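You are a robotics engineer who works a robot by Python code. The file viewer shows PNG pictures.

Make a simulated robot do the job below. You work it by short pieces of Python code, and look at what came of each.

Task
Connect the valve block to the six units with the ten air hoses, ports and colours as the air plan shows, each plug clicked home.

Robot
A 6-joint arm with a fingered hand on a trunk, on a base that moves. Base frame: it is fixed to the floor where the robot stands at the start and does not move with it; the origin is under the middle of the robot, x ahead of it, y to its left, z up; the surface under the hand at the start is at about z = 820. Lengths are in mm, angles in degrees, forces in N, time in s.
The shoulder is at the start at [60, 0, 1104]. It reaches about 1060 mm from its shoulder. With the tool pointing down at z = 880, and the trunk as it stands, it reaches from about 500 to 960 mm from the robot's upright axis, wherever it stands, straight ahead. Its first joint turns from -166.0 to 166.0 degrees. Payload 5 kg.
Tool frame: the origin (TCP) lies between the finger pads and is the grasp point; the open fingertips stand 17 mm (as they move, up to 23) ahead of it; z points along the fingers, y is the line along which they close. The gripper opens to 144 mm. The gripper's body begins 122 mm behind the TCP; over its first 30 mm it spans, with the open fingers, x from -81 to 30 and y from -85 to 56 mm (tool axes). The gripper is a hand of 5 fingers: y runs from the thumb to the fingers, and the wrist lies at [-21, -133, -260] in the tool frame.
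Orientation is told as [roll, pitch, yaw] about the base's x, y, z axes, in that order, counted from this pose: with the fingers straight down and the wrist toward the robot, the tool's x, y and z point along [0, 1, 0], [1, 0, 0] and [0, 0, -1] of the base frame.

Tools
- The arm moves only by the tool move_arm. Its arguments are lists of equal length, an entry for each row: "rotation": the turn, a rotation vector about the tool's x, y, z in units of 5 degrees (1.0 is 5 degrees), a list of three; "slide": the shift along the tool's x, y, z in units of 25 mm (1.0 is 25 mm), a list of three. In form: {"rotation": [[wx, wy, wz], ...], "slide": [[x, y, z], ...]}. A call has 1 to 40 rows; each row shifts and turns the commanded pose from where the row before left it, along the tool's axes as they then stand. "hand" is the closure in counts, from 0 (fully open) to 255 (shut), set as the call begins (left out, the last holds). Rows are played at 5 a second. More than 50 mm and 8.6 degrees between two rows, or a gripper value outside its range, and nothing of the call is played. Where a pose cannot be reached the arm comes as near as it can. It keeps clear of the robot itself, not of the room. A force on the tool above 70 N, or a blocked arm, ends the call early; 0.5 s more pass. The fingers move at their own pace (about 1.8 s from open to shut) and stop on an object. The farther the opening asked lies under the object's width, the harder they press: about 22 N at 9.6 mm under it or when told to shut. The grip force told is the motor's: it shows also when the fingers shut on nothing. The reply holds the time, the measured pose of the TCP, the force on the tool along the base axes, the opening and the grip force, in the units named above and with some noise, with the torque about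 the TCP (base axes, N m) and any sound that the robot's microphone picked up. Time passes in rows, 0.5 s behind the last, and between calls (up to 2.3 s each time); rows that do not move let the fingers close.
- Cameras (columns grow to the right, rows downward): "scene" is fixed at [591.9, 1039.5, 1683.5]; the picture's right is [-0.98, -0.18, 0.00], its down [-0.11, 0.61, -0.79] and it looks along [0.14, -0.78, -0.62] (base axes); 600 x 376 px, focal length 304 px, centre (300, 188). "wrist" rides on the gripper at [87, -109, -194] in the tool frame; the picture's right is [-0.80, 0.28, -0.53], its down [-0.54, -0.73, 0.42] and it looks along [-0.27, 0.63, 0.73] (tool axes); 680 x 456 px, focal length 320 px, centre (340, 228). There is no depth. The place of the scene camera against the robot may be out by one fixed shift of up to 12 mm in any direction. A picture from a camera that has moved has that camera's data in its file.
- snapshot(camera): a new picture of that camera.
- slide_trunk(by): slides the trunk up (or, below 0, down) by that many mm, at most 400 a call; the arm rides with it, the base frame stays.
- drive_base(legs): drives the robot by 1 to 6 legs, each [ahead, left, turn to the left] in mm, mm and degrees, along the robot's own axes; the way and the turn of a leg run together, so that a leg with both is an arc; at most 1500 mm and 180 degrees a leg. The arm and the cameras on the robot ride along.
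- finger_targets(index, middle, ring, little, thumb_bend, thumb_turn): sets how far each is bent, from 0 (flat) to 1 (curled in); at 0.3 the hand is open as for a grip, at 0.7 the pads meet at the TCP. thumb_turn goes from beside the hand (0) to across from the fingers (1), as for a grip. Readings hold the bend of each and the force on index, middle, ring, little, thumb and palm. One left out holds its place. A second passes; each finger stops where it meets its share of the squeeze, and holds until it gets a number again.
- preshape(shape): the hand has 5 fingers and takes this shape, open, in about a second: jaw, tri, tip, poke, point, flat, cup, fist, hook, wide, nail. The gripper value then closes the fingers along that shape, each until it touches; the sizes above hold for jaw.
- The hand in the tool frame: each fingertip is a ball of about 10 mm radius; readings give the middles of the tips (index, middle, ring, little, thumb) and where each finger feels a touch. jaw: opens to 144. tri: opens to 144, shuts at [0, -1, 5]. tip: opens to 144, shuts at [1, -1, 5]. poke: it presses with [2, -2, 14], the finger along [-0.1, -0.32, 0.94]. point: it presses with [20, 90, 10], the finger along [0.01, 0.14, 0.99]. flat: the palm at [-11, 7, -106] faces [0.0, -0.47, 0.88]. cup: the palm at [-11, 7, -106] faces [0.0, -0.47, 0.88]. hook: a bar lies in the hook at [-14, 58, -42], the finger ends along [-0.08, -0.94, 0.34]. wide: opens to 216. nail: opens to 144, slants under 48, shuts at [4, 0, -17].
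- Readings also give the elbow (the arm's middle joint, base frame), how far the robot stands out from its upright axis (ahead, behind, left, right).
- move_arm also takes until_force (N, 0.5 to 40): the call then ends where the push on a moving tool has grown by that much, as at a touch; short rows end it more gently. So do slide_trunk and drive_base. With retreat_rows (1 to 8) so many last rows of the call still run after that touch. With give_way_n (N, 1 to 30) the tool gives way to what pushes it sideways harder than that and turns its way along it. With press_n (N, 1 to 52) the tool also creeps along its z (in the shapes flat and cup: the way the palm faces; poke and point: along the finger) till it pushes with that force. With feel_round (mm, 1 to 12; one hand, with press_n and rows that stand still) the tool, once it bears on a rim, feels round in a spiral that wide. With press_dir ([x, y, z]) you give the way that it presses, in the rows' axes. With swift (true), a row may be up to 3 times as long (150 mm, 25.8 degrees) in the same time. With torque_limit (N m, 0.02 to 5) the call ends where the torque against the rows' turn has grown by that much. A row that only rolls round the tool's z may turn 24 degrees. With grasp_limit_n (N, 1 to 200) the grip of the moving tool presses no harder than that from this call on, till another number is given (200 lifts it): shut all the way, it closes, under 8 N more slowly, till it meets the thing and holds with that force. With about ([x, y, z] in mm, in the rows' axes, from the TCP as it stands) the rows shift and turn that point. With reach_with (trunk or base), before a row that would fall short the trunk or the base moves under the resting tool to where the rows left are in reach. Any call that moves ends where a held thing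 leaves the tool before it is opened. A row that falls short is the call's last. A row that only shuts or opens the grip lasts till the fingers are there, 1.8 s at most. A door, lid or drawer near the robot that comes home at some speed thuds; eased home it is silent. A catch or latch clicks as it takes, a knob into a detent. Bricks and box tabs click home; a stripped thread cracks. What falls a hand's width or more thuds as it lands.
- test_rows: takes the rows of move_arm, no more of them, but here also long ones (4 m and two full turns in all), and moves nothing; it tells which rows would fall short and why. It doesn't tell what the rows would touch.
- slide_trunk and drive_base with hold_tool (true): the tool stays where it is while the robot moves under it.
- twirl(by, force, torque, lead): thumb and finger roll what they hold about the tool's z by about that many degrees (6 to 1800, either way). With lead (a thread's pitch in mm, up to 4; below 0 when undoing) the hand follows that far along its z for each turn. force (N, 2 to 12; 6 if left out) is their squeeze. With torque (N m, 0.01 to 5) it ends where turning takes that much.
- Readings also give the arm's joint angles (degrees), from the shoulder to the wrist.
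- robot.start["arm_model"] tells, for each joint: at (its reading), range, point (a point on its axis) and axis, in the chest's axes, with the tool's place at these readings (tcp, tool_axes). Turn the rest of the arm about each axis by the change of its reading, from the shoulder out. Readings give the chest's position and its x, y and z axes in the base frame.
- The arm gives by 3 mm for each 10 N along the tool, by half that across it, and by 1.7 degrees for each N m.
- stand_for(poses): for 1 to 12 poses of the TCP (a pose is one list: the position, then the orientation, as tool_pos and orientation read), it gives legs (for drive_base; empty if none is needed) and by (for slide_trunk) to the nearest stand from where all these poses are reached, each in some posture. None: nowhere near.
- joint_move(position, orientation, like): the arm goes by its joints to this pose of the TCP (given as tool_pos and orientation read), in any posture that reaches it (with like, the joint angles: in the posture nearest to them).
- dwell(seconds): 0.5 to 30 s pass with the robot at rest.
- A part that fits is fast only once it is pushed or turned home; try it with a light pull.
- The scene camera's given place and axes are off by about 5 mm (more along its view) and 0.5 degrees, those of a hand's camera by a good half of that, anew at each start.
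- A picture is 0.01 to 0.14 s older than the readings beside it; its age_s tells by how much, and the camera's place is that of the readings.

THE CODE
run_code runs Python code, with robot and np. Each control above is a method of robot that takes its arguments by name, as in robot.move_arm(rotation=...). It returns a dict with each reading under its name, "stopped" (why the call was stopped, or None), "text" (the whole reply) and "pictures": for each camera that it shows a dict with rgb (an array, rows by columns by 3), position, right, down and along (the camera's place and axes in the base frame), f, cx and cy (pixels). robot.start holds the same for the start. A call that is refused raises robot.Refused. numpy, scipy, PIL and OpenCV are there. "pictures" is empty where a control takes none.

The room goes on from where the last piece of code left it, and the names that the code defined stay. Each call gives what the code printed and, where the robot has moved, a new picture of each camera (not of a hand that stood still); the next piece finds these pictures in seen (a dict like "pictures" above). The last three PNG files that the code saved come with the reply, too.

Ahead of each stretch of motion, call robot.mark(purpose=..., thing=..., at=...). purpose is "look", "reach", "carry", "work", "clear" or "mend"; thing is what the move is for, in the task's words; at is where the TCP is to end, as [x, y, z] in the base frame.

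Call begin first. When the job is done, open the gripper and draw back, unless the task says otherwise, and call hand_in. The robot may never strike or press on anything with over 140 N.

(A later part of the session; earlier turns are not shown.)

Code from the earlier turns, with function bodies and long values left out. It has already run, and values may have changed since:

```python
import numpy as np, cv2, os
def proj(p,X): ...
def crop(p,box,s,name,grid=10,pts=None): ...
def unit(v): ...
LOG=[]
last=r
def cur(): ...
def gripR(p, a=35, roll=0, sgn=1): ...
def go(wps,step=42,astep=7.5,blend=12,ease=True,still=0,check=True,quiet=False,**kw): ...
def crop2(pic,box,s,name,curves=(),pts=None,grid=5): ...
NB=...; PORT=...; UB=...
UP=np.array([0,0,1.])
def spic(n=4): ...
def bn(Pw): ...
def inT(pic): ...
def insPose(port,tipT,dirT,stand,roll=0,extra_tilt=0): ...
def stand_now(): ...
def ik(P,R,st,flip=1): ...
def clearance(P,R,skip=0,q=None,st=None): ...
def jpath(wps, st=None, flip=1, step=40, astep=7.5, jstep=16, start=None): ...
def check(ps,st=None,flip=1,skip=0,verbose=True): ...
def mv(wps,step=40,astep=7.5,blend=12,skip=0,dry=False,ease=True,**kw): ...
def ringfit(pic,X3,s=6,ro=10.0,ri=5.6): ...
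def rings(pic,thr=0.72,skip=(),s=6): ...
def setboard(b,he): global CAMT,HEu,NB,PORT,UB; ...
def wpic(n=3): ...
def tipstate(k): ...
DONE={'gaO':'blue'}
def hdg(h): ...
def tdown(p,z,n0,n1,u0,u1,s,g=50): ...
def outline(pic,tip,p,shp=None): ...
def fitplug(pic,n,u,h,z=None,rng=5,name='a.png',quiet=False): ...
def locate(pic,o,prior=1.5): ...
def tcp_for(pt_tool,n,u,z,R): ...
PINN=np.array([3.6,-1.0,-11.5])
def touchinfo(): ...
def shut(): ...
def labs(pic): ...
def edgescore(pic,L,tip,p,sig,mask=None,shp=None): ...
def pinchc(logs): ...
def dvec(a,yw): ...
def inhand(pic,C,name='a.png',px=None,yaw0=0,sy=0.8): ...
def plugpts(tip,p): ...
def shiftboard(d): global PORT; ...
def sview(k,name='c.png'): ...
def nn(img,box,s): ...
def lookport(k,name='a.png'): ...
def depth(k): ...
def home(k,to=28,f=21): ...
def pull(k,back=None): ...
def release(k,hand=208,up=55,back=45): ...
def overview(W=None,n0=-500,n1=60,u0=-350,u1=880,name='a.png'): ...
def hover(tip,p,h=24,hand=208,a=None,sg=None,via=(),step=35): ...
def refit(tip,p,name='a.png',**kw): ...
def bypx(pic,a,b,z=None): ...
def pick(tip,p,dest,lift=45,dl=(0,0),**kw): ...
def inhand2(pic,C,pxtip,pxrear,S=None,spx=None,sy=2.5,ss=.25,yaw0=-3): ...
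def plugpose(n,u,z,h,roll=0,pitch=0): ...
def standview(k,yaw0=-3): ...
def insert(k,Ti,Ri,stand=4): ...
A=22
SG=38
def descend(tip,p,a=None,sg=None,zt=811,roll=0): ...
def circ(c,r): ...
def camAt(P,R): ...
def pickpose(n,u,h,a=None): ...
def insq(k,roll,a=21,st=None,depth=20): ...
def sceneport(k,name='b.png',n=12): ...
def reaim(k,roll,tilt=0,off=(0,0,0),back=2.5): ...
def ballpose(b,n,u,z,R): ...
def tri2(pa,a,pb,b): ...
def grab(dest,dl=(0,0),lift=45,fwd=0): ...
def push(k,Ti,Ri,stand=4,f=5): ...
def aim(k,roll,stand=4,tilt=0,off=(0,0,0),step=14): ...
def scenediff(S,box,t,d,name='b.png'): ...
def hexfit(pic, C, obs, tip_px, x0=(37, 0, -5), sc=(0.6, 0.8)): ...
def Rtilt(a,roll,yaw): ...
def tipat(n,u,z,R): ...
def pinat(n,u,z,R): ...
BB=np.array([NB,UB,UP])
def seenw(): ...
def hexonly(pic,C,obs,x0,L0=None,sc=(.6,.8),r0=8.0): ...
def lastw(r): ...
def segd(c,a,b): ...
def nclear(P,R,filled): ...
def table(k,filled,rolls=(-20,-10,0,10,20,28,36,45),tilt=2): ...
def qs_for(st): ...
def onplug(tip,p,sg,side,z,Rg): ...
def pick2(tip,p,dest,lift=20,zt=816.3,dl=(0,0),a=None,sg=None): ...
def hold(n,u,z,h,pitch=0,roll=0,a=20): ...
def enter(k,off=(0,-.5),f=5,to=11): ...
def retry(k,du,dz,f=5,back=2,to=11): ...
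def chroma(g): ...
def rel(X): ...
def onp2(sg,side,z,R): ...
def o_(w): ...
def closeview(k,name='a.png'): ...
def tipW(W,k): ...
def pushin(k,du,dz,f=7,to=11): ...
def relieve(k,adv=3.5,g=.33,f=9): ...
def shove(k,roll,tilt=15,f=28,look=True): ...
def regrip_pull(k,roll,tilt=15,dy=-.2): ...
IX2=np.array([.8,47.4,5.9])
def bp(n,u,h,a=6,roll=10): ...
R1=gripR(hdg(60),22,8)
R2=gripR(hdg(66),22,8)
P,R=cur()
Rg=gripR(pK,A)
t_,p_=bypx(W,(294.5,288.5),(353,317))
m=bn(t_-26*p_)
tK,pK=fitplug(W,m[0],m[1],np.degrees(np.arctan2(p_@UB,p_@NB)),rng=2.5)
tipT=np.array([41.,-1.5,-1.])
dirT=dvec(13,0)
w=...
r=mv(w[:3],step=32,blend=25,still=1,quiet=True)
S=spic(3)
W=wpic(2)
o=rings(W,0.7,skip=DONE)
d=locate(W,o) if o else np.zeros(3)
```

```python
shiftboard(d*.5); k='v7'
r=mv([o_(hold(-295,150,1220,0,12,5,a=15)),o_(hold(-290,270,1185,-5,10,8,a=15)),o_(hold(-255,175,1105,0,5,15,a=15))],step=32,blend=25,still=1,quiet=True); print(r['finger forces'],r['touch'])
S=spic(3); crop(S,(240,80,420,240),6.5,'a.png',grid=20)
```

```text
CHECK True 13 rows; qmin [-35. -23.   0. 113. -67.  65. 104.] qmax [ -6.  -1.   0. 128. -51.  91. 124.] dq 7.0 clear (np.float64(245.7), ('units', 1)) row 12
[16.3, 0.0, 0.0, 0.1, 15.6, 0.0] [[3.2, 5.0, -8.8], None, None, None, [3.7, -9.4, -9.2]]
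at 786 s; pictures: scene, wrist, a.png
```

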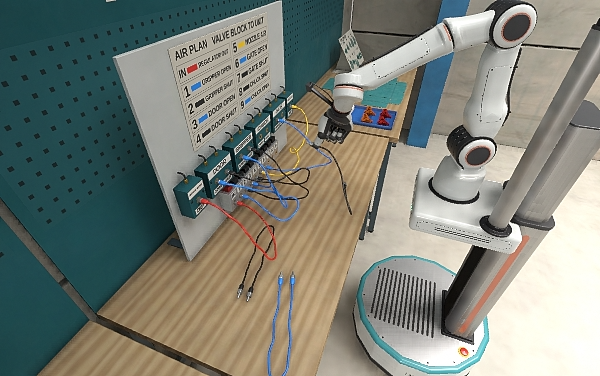

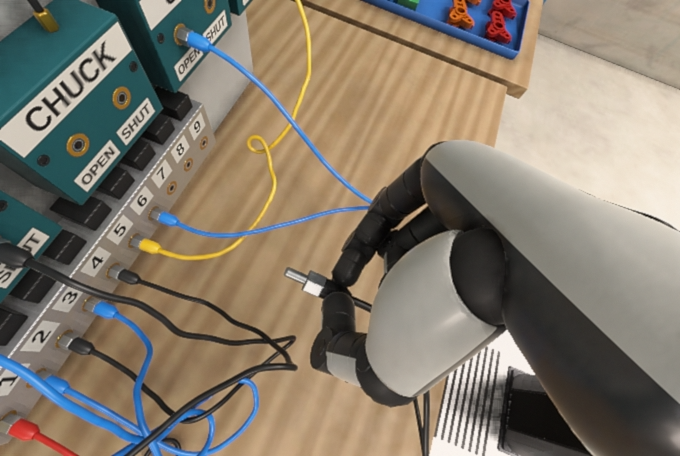

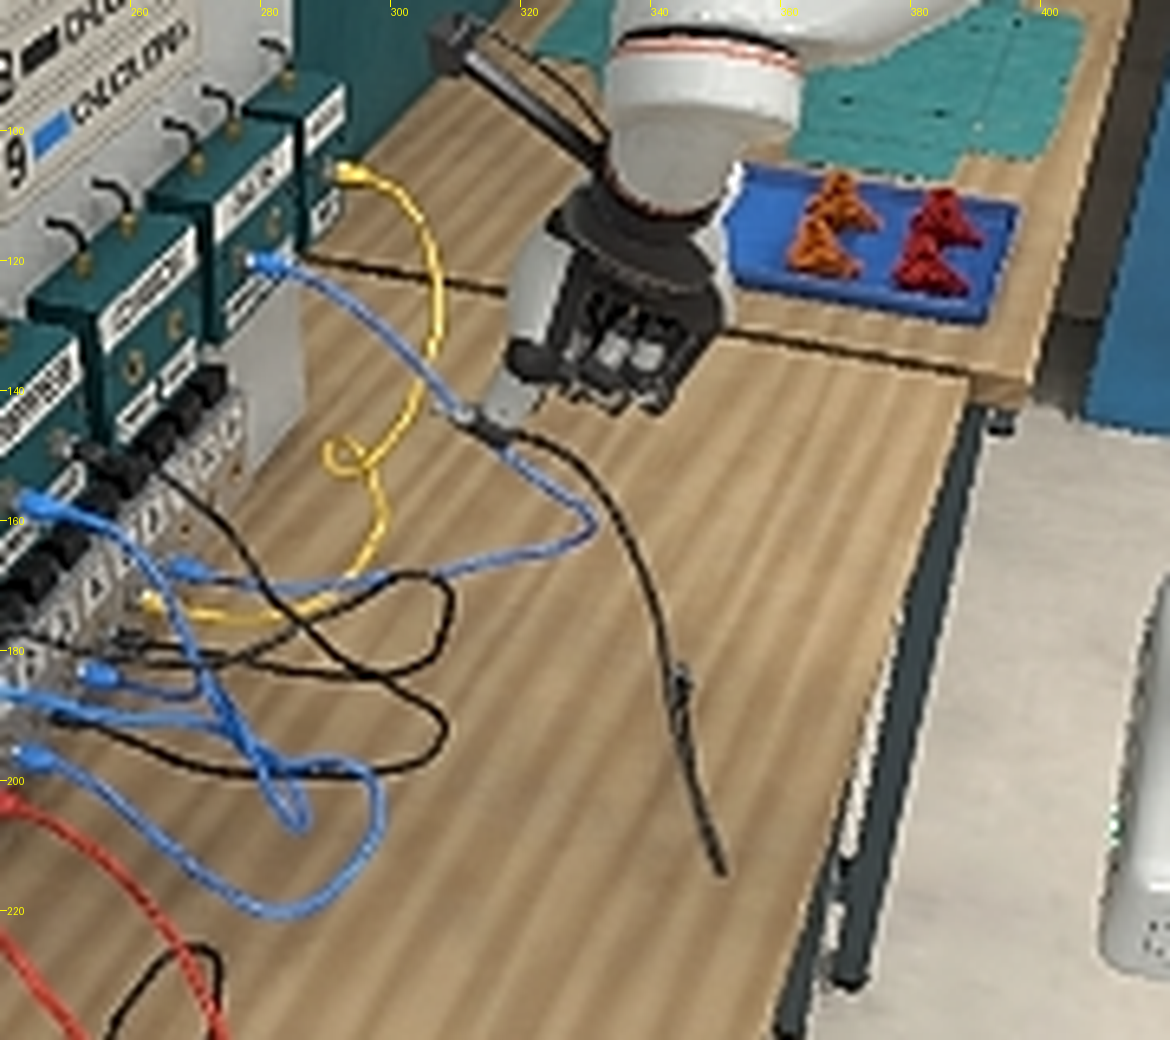

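```python
r=mv([o_(hold(-280,40,1060,-20,5,12,a=15)),o_(hold(-295,-140,1020,-35,5,10,a=15))],step=32,blend=25,still=1,quiet=True); print(r['finger forces'],r['touch'])
S=spic(3); crop(S,(240,80,420,240),6.5,'a.png',grid=20)
```

```text
CHECK True 12 rows; qmin [-17.  -1.   0. 122. -59.  58. 119.] qmax [ 15.  11.   0. 126. -52.  65. 131.] dq 4.0 clear (np.float64(193.3), ('table', 0)) row 11
[8.9, 0.1, 0.0, 0.0, 9.5, 0.1] [[3.2, 4.1, -11.4], None, None, None, [2.0, -9.4, -9.3]]
at 790 s; pictures: scene, wrist, a.png
```

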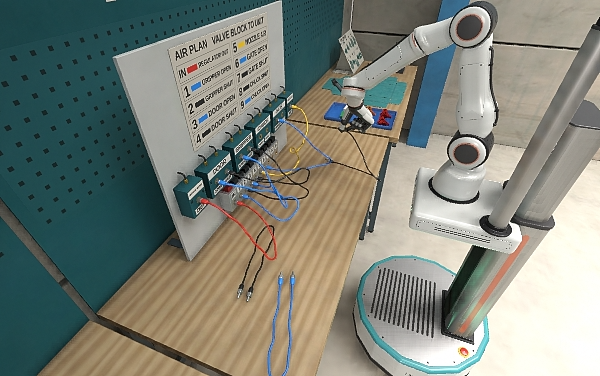

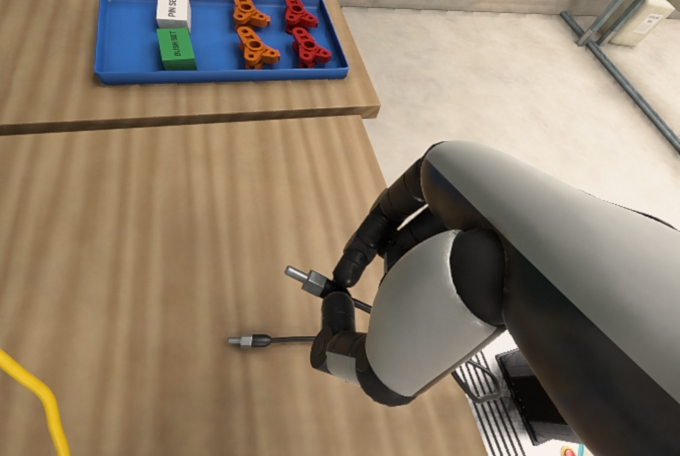

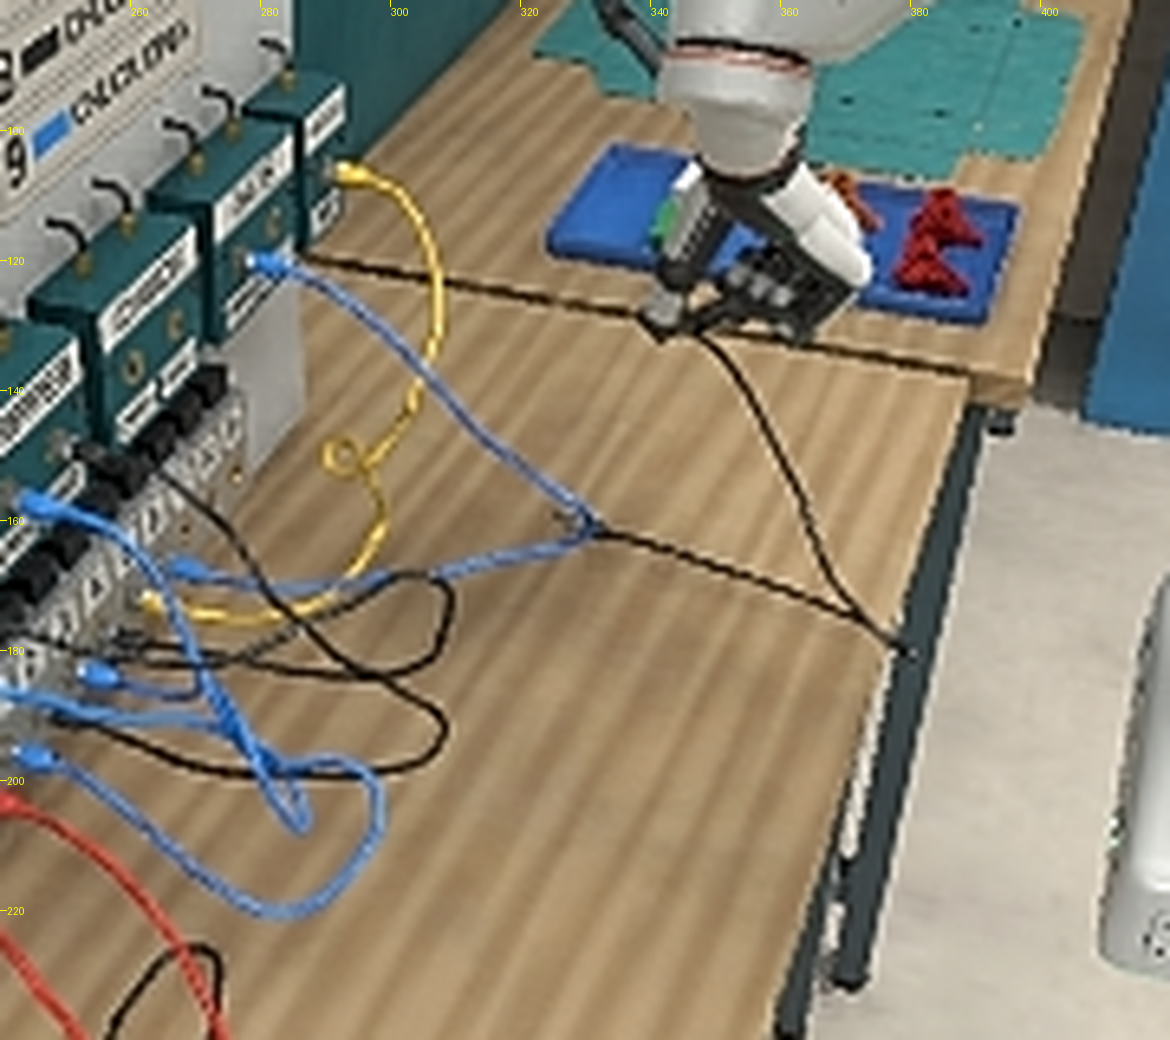

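```python
Ts,Rs=insPose(PORT[k],tipT,dirT,26,28,2)
r=mv([o_(hold(-275,60,1040,-10,3,16,a=15)),o_(hold(-170,95,990,0,0,26,a=15)),hold(-95,86,940,0,0,28,a=15),(Ts,Rs)],step=28,blend=22,still=2,quiet=True,skip=2); tipstate(k); print(r['touch'],r['finger forces'])
W,S,box,d,t,dd=standview(k,yaw0=0); crop(inT(W),(278,252,338,302),16,'c.png',grid=5)
```

```text
CHECK True 17 rows; qmin [ -4.   1.   0.  89. -58.  45.  95.] qmax [ 13.  40.   0. 128. -27.  58. 131.] dq 5.0 clear (np.float64(21.8), ('units', 17)) row 16
   tip [-26.   -1.4   2. ] F [-0.1 -0.4 -0.2]
[[3.4, 3.9, -9.7], None, None, None, [0.1, -9.2, -10.6]] [12.3, 0.0, 0.1, 0.0, 12.1, 0.1]
    v7 [ 0.2 -0.2] 0.76    v8 [ 0.2 -0.2] 0.79    v9 [ 0.2 -0.2] 0.75    chS [ 1.8 -1.8] 0.88
board offset [-0.  -0.5 -0.2]
in hand: tip [41.4 -3.   2.4] station,angle,yaw,dy,dz [41.6 17.2 -0.2 -0.2  0.4] C [  1.8  -2.6 -10.1] score 7.74 px [285.  273.1] [352.  301.2]
scene box (261, 155, 291, 171) x25; model tip at [304. 203.]
at 794 s; pictures: scene, wrist, a.png, b.png, c.png
```

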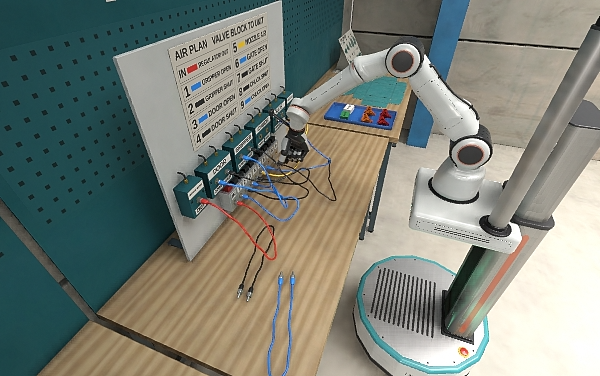

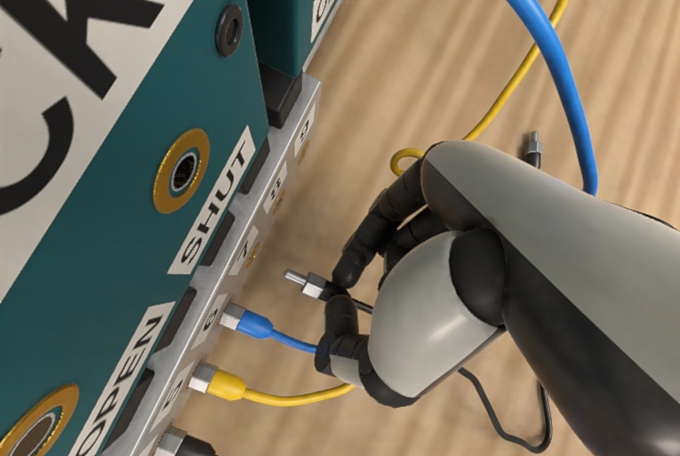

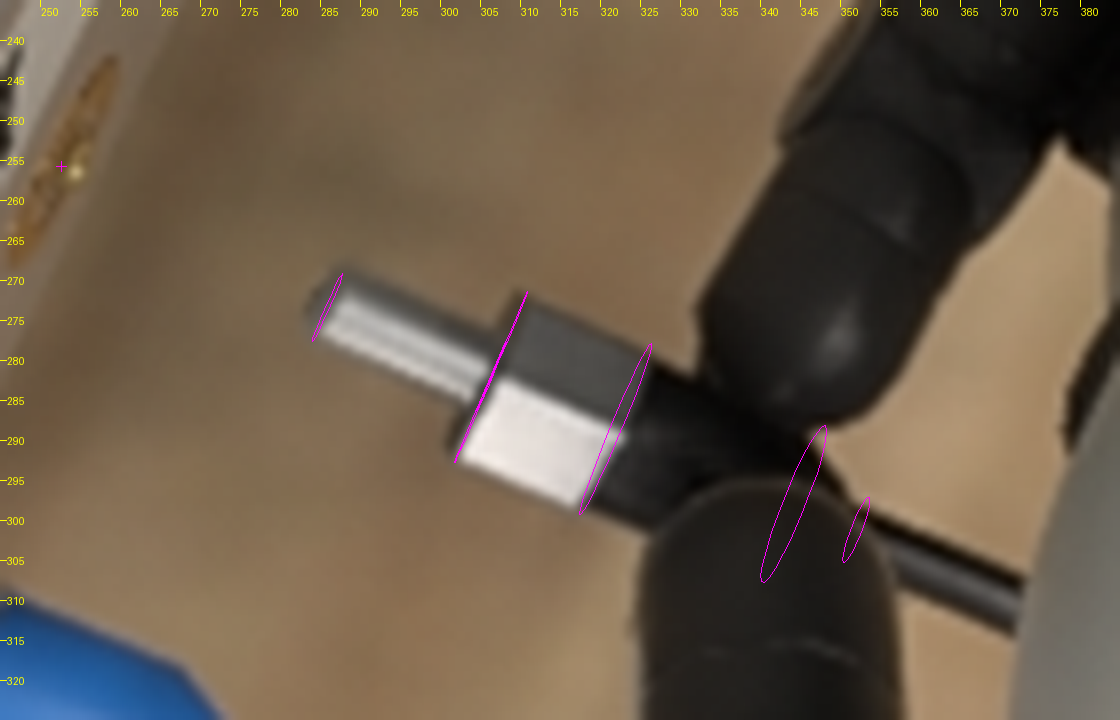

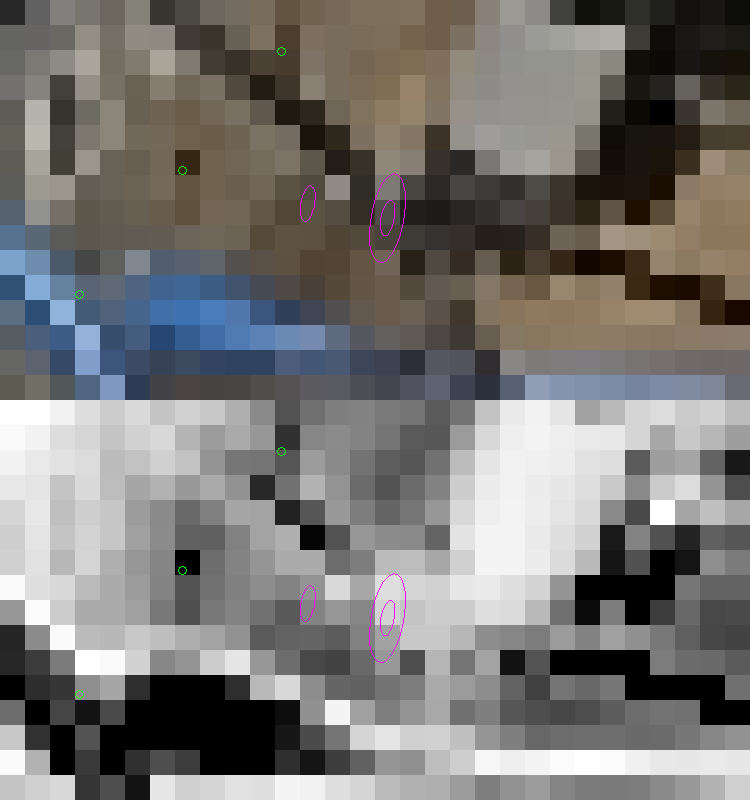

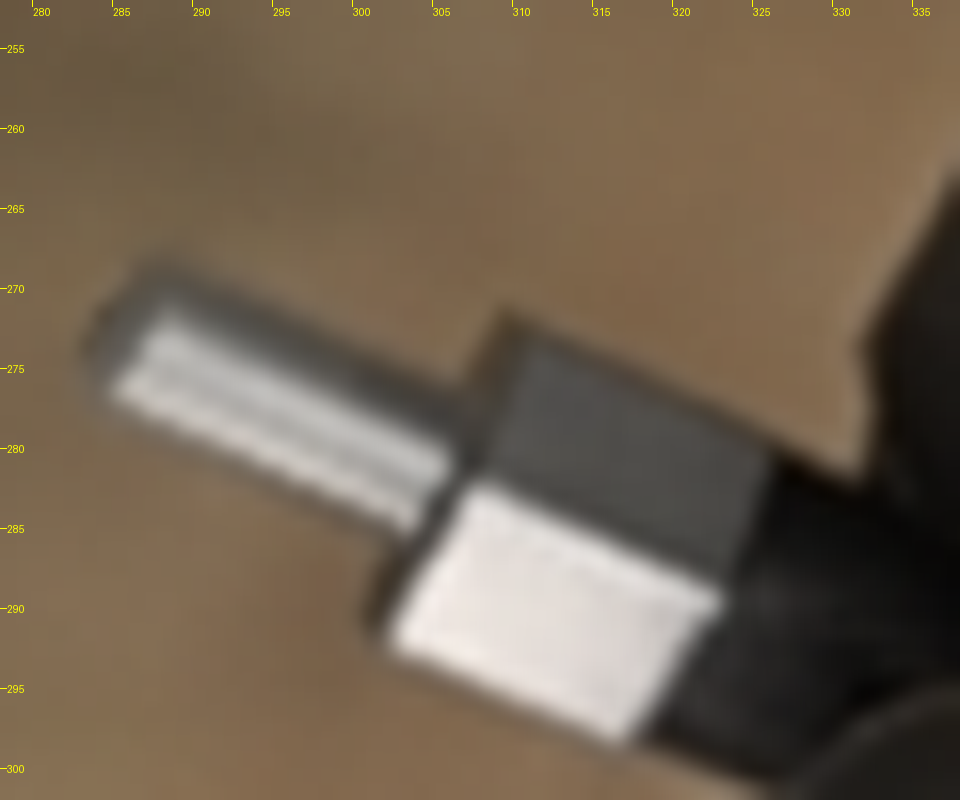

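```python
C=pinchc(LOG[-2:])
t2,d2=hexfit(W,C,[(0,16.2,(310.8,272)),(1,16.2,(307.3,281.8)),(2,16.2,(302,292.3)),(-1,16.2,(309,271.4)),(3,16.2,(300.6,291)),(0,28,(326.5,279.3)),(1,28,(323.3,289.2)),(2,28,(317,298.6))],(285.4,272.8),x0=(41,12,-3))
los=unit(np.array(inT(W)['position'])-t); print('along los',(t2-t)@los)
tipT=t2+(3.3-(t2-t)@los)*los; dirT=dvec(13,-2.5); print(tipT); shiftboard(d*.5)
Ti,Ri=aim(k,28,5,2,(0,0,-1.2)); W=closeview(k); print(tipW(W,k)); S=sceneport(k,n=10)
```

```text
hex fit: tip [43.2 -4.9 -1.8] station,angle,yaw,dy,dz,turn,r [41.9 10.3 -2.6 -0.4  1.  29.7  8.4] res [ 0.3 -0.2 -0.2  1.1 -0.3 -0.9  0.7  0.9 -0.1  0.  -0.3 -1.1 -0.4  0.2  2.   0.8 -1.8 -1.3 -0.7  1.2]
along los 4.932328406725053
[42.87 -4.17 -0.38]
clear at depth (np.float64(6.8), ('units', 17))
   tip [-4.5  0.5 -1.6] F [-0.1 -0.1 -1.2]
[-5.18  0.91 -1.42]
at 796 s; pictures: scene, wrist, a.png, b.png
```

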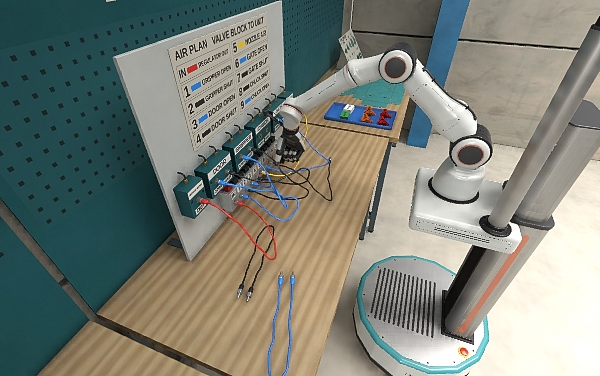

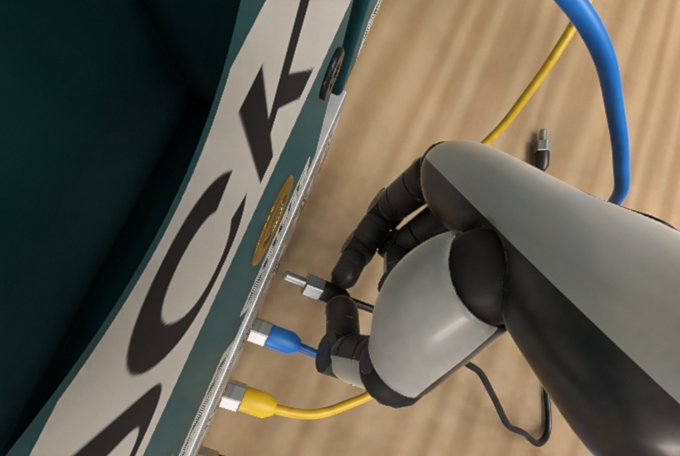

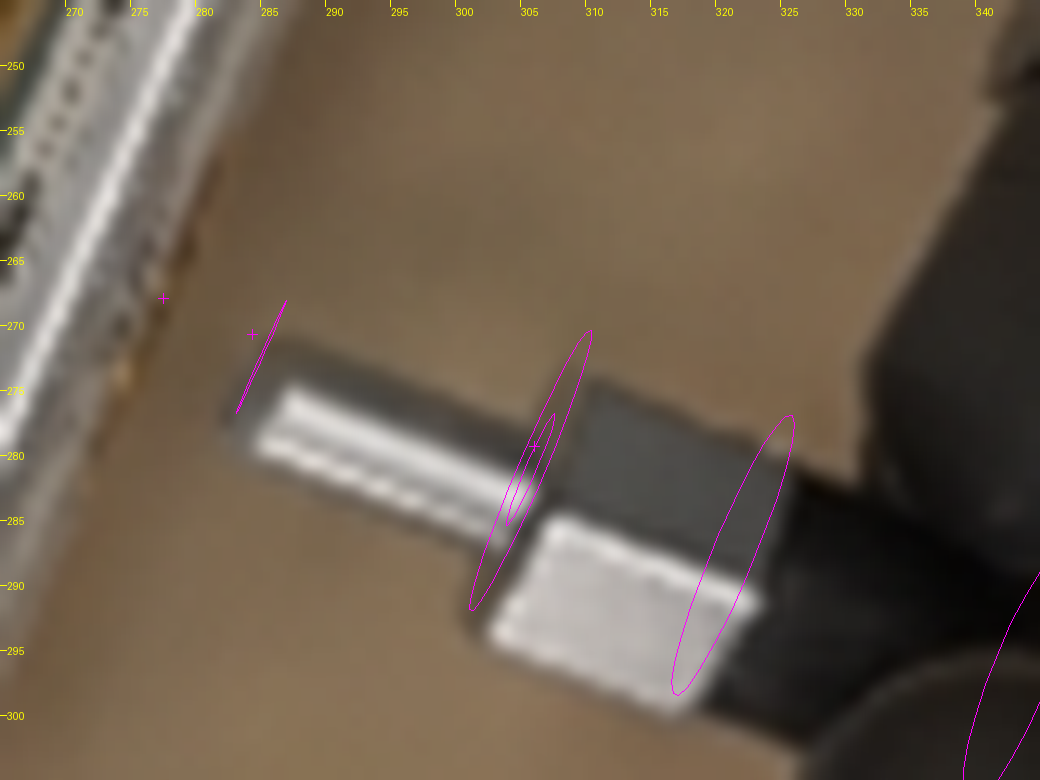

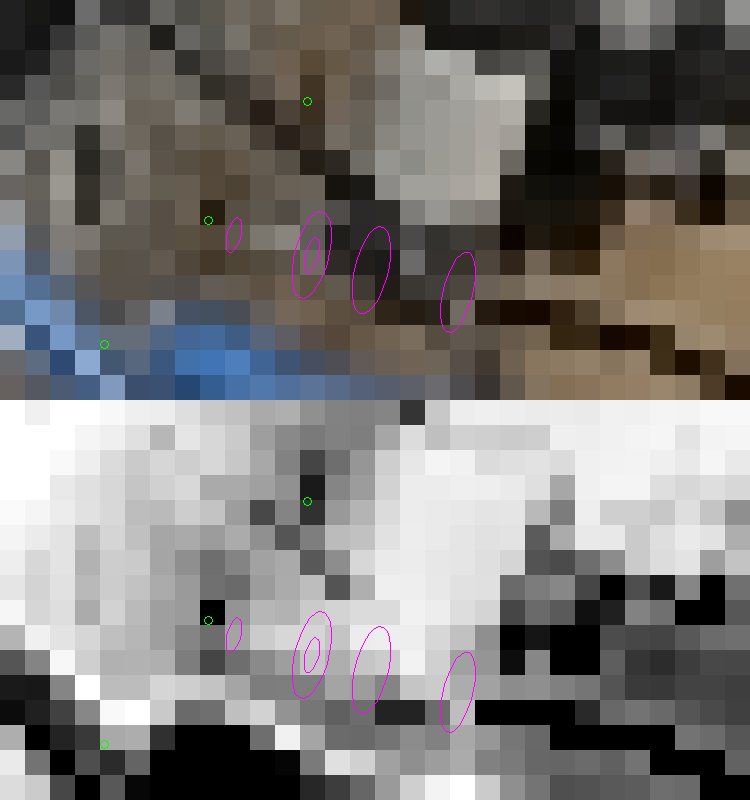

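```python
tipT=tipT+np.array([-.2,-2.1,0]); P,R=cur()
e=-2.7*UB-.5*UP
r=go([(P+e+.8*NB,R),(P+e+(12-depth(k))*NB,R)],step=2.5,blend=0,ease=False,until_force=7,quiet=True); tipstate(k); print(r['finger forces'],r['touch'],r['fingertips'][0])
```

```text
>> stopped in row 8: the force on the tool changed by as much as was asked; the commanded pose now lies on the row's line, as far along as the tool got
   tip [ 8.9 -1.8 -3.3] F [-3.   0.3 -0.2]
[21.2, 0.0, 0.0, 0.0, 21.8, 0.0] [[2.5, 4.6, -8.7], None, None, None, [0.1, -9.9, -8.9]] [6.7, 9.9, -15.8]
at 798 s; pictures: scene, wrist
```

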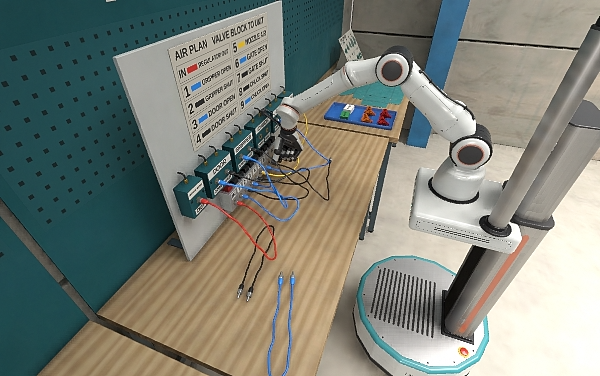

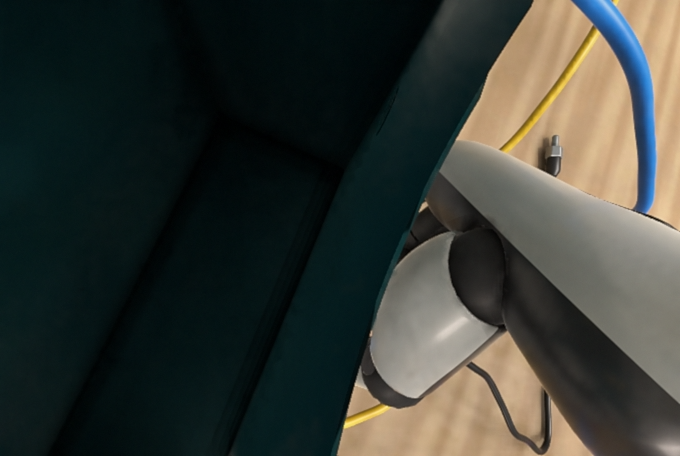

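```python
def home2(k,to=28.5,f=24,du=0,dz=1.5):
    P,R=cur(); F=BB@np.array(last['force']); e=(.3*F[1]+du)*UB+(.3*(F[2]+.4)+dz)*UP; dd_=depth(k)-0.43*F[0]
    r=go([(P+.5*e+5*NB,R),(P+e+(to-dd_)*NB,R)],step=2.4,blend=0,ease=False,until_force=f,quiet=True); tipstate(k); print(r['finger forces'],r['touch']); return 'snap' in r['text']
ok=home2(k,du=.7,dz=1.7); print(ok)
```

```text
tip [18.8 -2.9 -2.7] F [-15.8  -4.2  -1.5]
[24.6, 0.0, 0.0, 0.0, 22.7, 0.0] [[12.9, 3.4, -7.8], None, None, None, [-1.6, -9.1, -9.7]]
False
at 801 s; pictures: scene, wrist
```

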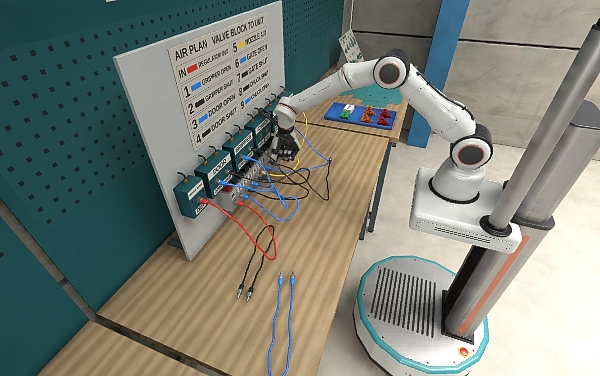

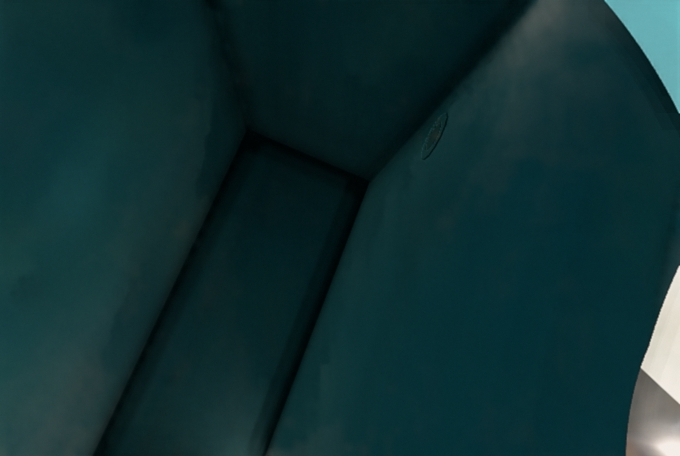

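```python
print(last['fingertips'],BB@last['wrist_torque'])
def behind(k,roll,tilt=15):
    P,R=cur(); F=np.array(last['force'])@NB
    r=go([(P+0.42*F*NB,R)],step=3.5,blend=0,ease=False,hand=215,still=1,quiet=True); print(r['grip_width'],r['finger forces'],BB@r['force'])
    Rb=gripR(NB,tilt,roll); Tb=PORT[k]-45*NB-Rb@np.array([4,-.3,-12.])
    r=go([(Tb,Rb)],step=9,blend=0,quiet=True); print(r['grip_width'],r['finger forces'],BB@r['force'],r['fingertips'][0])
    W=wpic(2); crop2(inT(W),(225,205,385,355),6,'a.png',pts=[proj(W,PORT[k]-s*NB) for s in (0,12,35)],grid=10); return W
def shoulder(k,f=30):
    P,R=cur(); r=go([(P+.05*NB,R)],blend=0,hand=255,still=2,quiet=True); print(r['grip_width'],r['finger forces'],r.get('touch'),BB@r['force'])
    P,R=cur(); r=go([(P+21*NB,R)],step=2.4,blend=0,ease=False,until_force=f,quiet=True); print(BB@r['force'],(cur()[0]-P)@NB,r['finger forces'],r['touch']); return 'snap' in r['text']
W=behind(k,28)
```

```text
[[10.8, 9.7, -15.1], [-11.4, -3.2, -82.5], [-36.0, -5.3, -93.6], [-53.0, -7.4, -101.2], [-6.3, -15.3, -16.9]] [ 0.03 -0.06 -0.23]
23.3 [0.0, 0.0, 0.1, 0.1, 0.0, 0.0] [-0.71 -0.03 -0.4 ]
23.3 [0.0, 0.1, 0.1, 0.0, 0.0, 0.0] [-0.36 -0.27  0.  ] [4.7, 22.0, -15.2]
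at 804 s; pictures: scene, wrist, a.png
```

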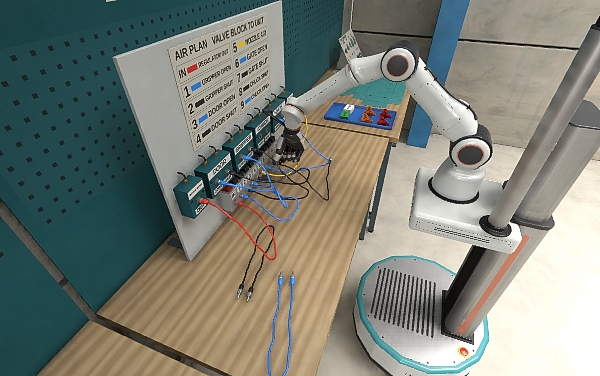

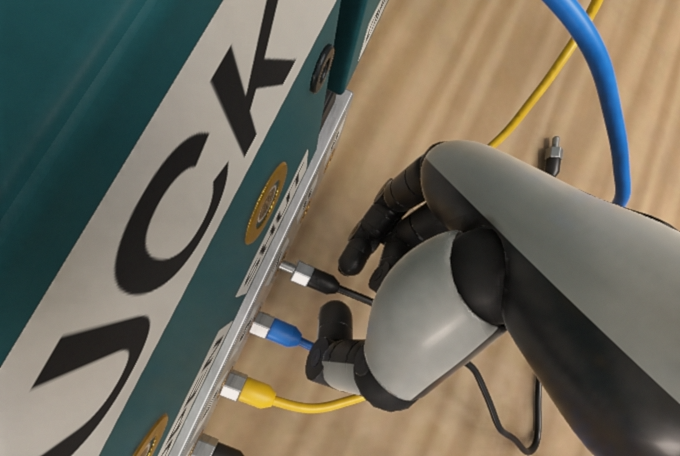

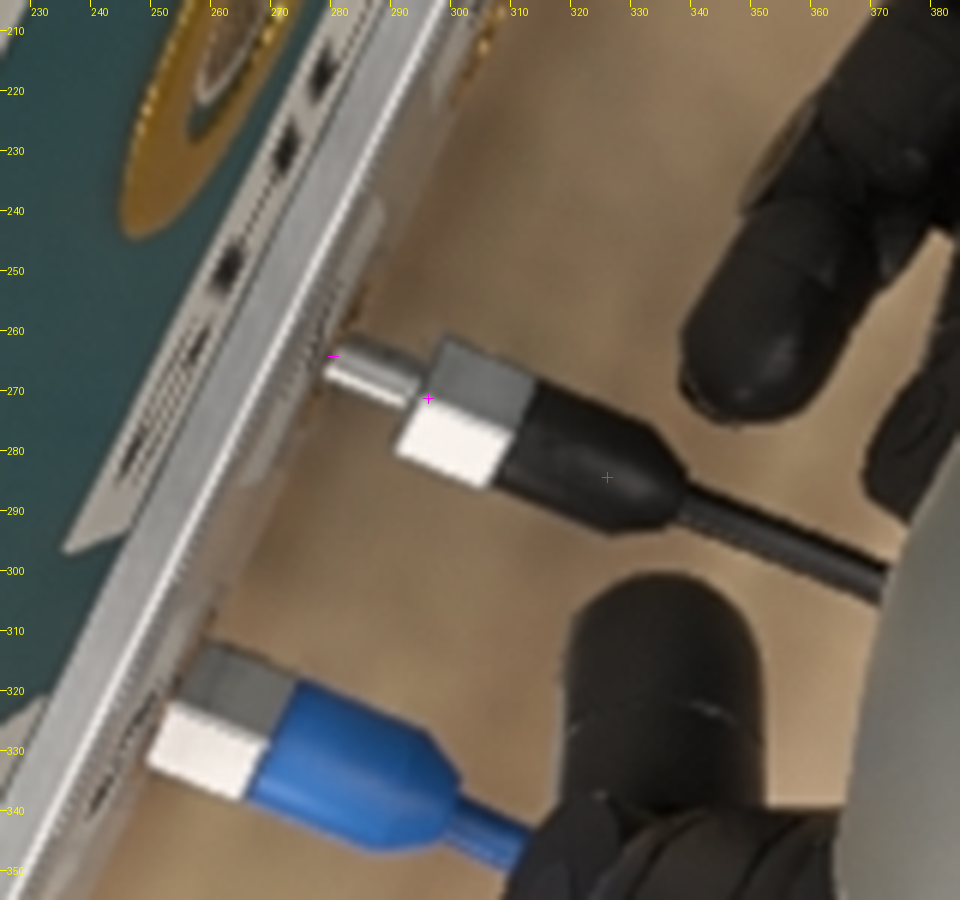

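```python
P,R=cur(); r=go([(P-6*NB,R)],step=6,blend=0,ease=False,quiet=True)
P,R=cur(); r=go([(P+.05*NB,R)],blend=0,hand=255,still=2,quiet=True); print(r['grip_width'],r['finger forces'],r.get('touch'),BB@r['force'])
P,R=cur(); r=go([(P+27*NB,R)],step=2.6,blend=0,ease=False,until_force=30,quiet=True); print(BB@r['force'],(cur()[0]-P)@NB,r['finger forces'],r['touch'])
```

```text
0.0 [0.0, 0.0, 0.1, 0.0, 0.0, 0.0] None [-0.11 -1.04 -0.6 ]
[-2.22 -3.28  2.3 ] 25.758819995379998 [5.2, 0.1, 0.0, 0.1, 0.0, 0.1] [[8.0, 1.7, -10.9], None, None, None, None]
at 809 s; pictures: scene, wrist
```

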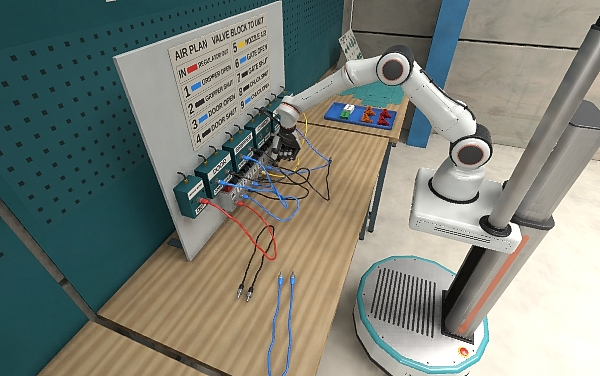

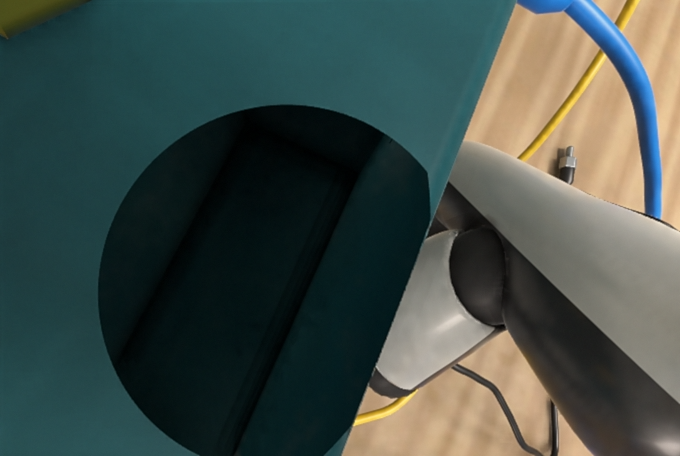

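```python
S=spic(12); crop2(S,(255,140,345,210),14,'a.png',pts=[proj(S,PORT[kk]) for kk in ('v6','v7','v8')],grid=10); print(last['text'])
```

```text
clock: 808.8
tool_pos: [902.6, -41.5, 908.1]
orientation: [15.2, 28.3, -100.9]
force: [-2.8, -2.8, 2.3]
wrist_torque: [0.02, -0.01, -0.03]
grip_width: 0.0
gripper_force: 5.1
shape: nail
bend: [0.75, 0.96, 0.97, 0.98, 0.57, 1.0]
finger forces: [5.2, 0.1, 0.0, 0.1, 0.0, 0.1]
fingertips: [[4.3, 9.0, -16.5], [-11.6, -5.0, -72.8], [-34.7, -8.8, -83.1], [-51.4, -10.3, -92.4], [3.1, -9.3, -18.5]]
touch: [[8.0, 1.7, -10.9], -, -, -, -]
joint angles: [1.8, 45.5, 0.0, 79.6, -26.6, 50.2, 92.0]
elbow: [466.6, 54.9, 1392.4]
joints allow a turn about the tool's z of: [60.0, -40.0]
trunk travel left (down, up): [-582.0, 8.0]
robot x, y, heading: [136.1, 125.8, -10.9]
stands out: [835.0, 319.0, 319.0, 319.0]
chest position: [135.3, 128.5, 1173.2]
chest axes: [[0.9816, -0.1907, -0.0014], [0.1907, 0.9816, 0.0], [0.0014, -0.0002, 1.0]]
at 809 s; pictures: a.png
```

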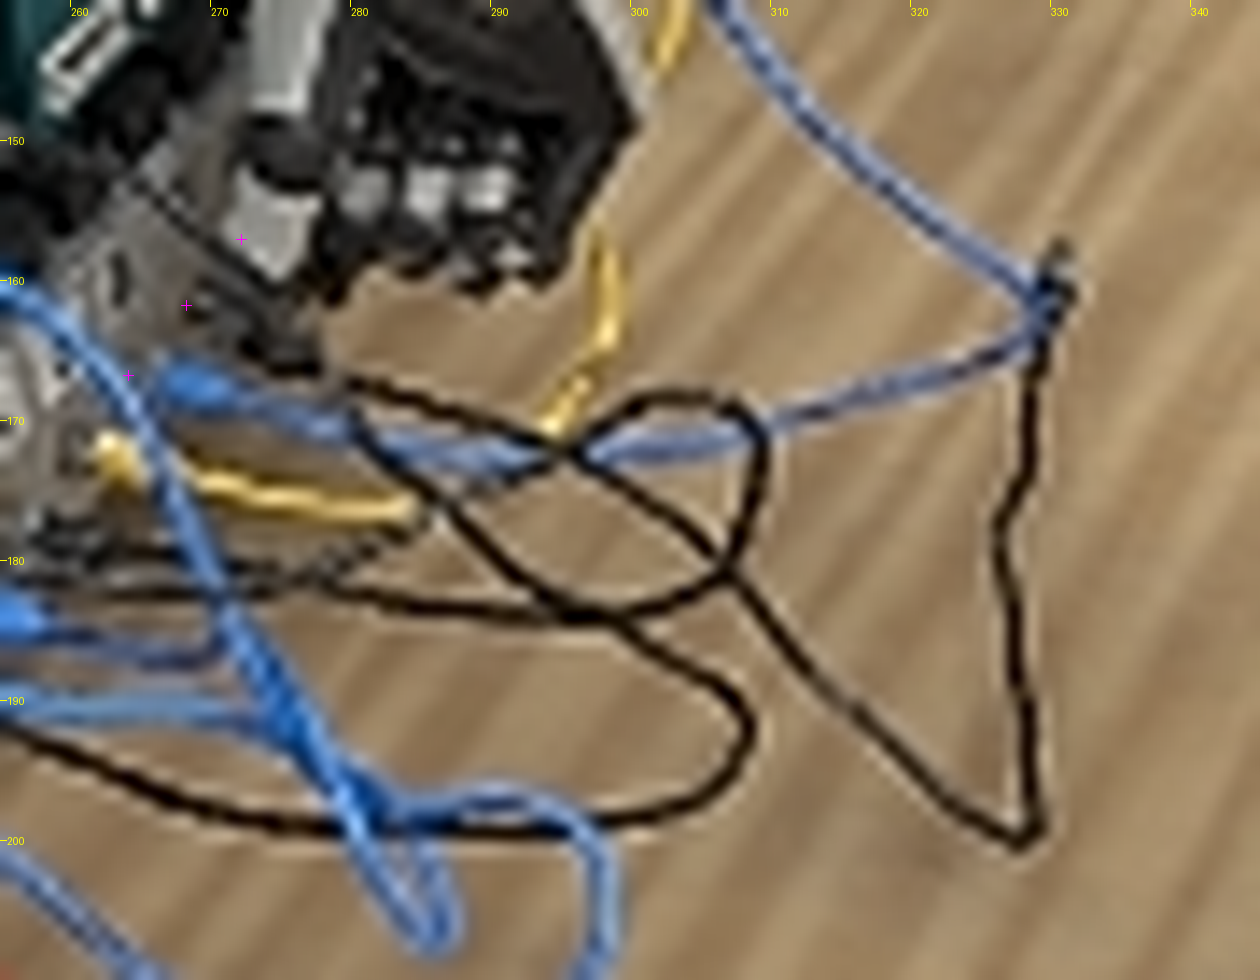

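```python
robot.mark(purpose='mend',thing='black hose plug sagging in valve port 7',at=(PORT[k]-34*NB-14*UP).round().tolist())
P,R=cur(); r=go([(P+1.0*UP,R)],blend=0,ease=False,hand=212,still=1,quiet=True); print(r['grip_width'],r['finger forces'],BB@r['force'])
pd=unit(NB*np.cos(np.radians(8))+UP*np.sin(np.radians(8))); Rb=gripR(pd,14,28); Tb=PORT[k]-35*pd-Rb@np.array([4,-.5,-12.])
print(clearance(Tb,Rb,2),nclear(Tb,Rb,['v6']))
r=go([(Tb,Rb)],step=4,astep=2.5,blend=0,ease=False,still=1,quiet=True); print(r['grip_width'],r['finger forces'],BB@r['force'])
W=wpic(2); crop2(inT(W),(245,225,385,345),7,'a.png',plugpts(np.array(W['R']).T@(PORT[k]+4.5*pd-W['P']),np.array(W['R']).T@pd),pts=[proj(W,PORT[k])],grid=10)
S=spic(12); crop2(S,(255,150,300,180),24,'b.png',plugpts(PORT[k]+4.5*pd,pd)+plugpts(PORT['v6']+15.5*NB,NB),grid=10)
```

```text
22.4 [0.0, 0.1, 0.0, 0.0, 0.1, 0.0] [ 0.02 -0.1  -0.8 ]
(np.float64(19.6), ('units', 17)) ((8, 'v6', 3), (12, 'v6', 3))
22.4 [0.1, 0.1, 0.1, 0.0, 0.1, 0.0] [-0.12  0.08  0.6 ]
at 812 s; pictures: scene, wrist, a.png, b.png
```

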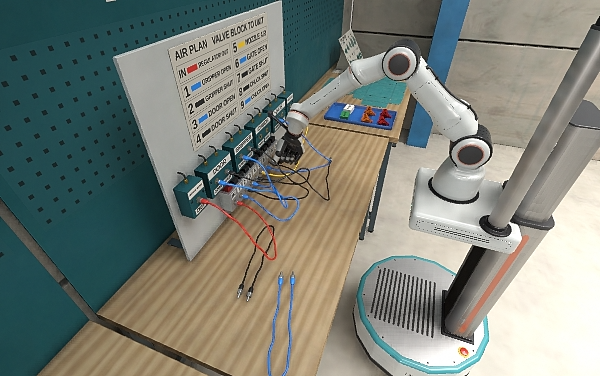

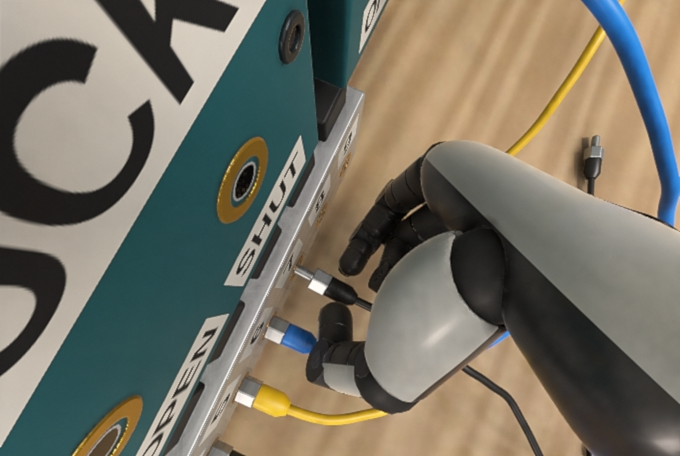

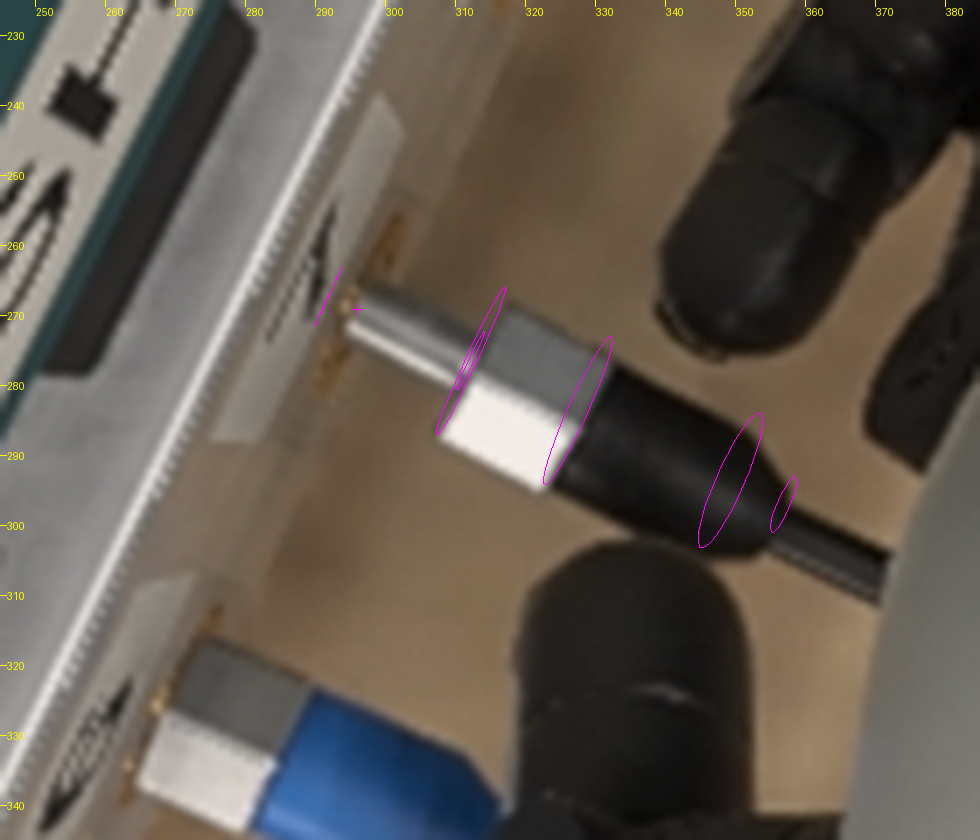

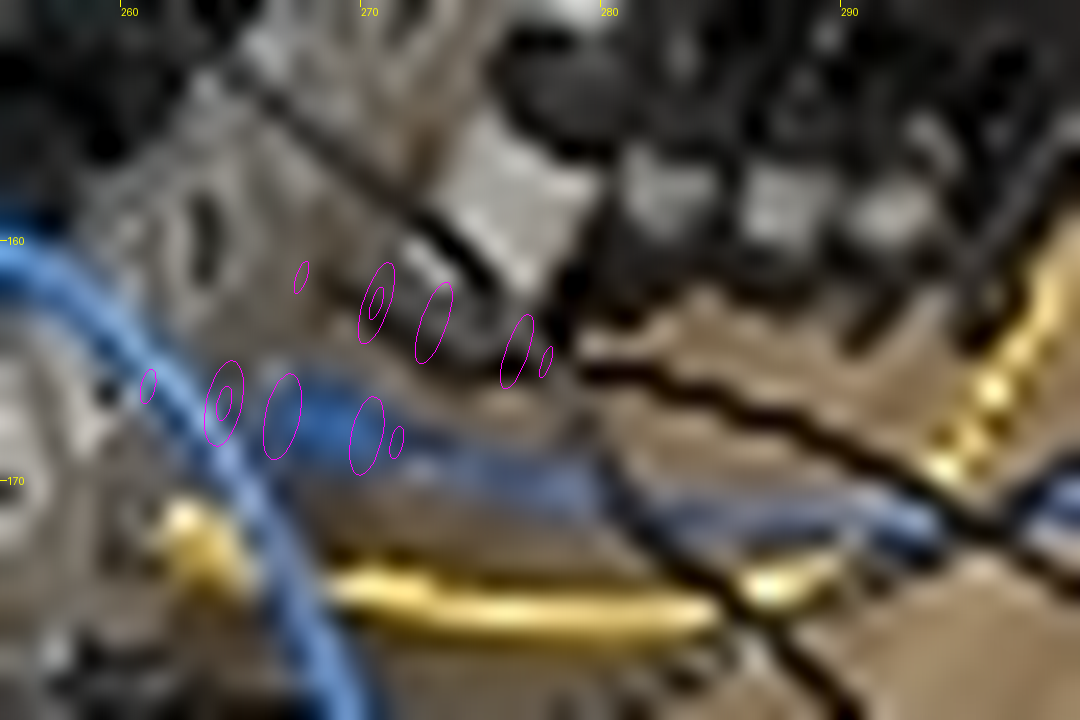

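```python
P,R=cur(); r=go([(P+.7*UB,R)],blend=0,ease=False,hand=255,still=3,quiet=True); print(r['grip_width'],r['finger forces'],r.get('touch'),BB@r['mean force'])
P,R=cur(); C=pinchc(LOG[-1:]); print(C,bn(P+R@C)-bn(PORT[k]))
Rl=gripR(NB,15,28); Tl=PORT[k]-34*NB-.3*UP-Rl@C
robot.mark(purpose='work',thing='black hose plug into valve port 7',at=(Tl+14*NB).round().tolist())
r=go([(Tl,Rl)],step=2,astep=2,blend=0,ease=False,still=2,quiet=True); P,R=cur(); print(bn(P+R@pinchc(LOG[-1:]))-bn(PORT[k]),BB@r['mean force'],r['touch'],r['finger forces'])
W=wpic(1); crop2(inT(W),(245,225,385,345),7,'a.png',plugpts(np.array(W['R']).T@(PORT[k]+5*NB-W['P']),np.array(W['R']).T@NB),pts=[proj(W,PORT[k])],grid=10)
```

```text
7.3 [19.6, 0.0, 0.0, 0.0, 15.9, 0.1] [[6.4, 5.7, -9.2], None, None, None, [-1.3, -8.6, -8.9]] [ 0.12 -2.05 -0.04]
[ 2.55 -1.45 -9.05] [-34.06   1.9   -6.37]
[-32.79   1.31  -1.31] [-1.37 -2.22 -2.47] [[6.8, 7.0, -8.7], None, None, None, [1.1, -7.3, -9.1]] [21.0, 0.1, 0.0, 0.0, 16.0, 0.1]
at 816 s; pictures: scene, wrist, a.png
```

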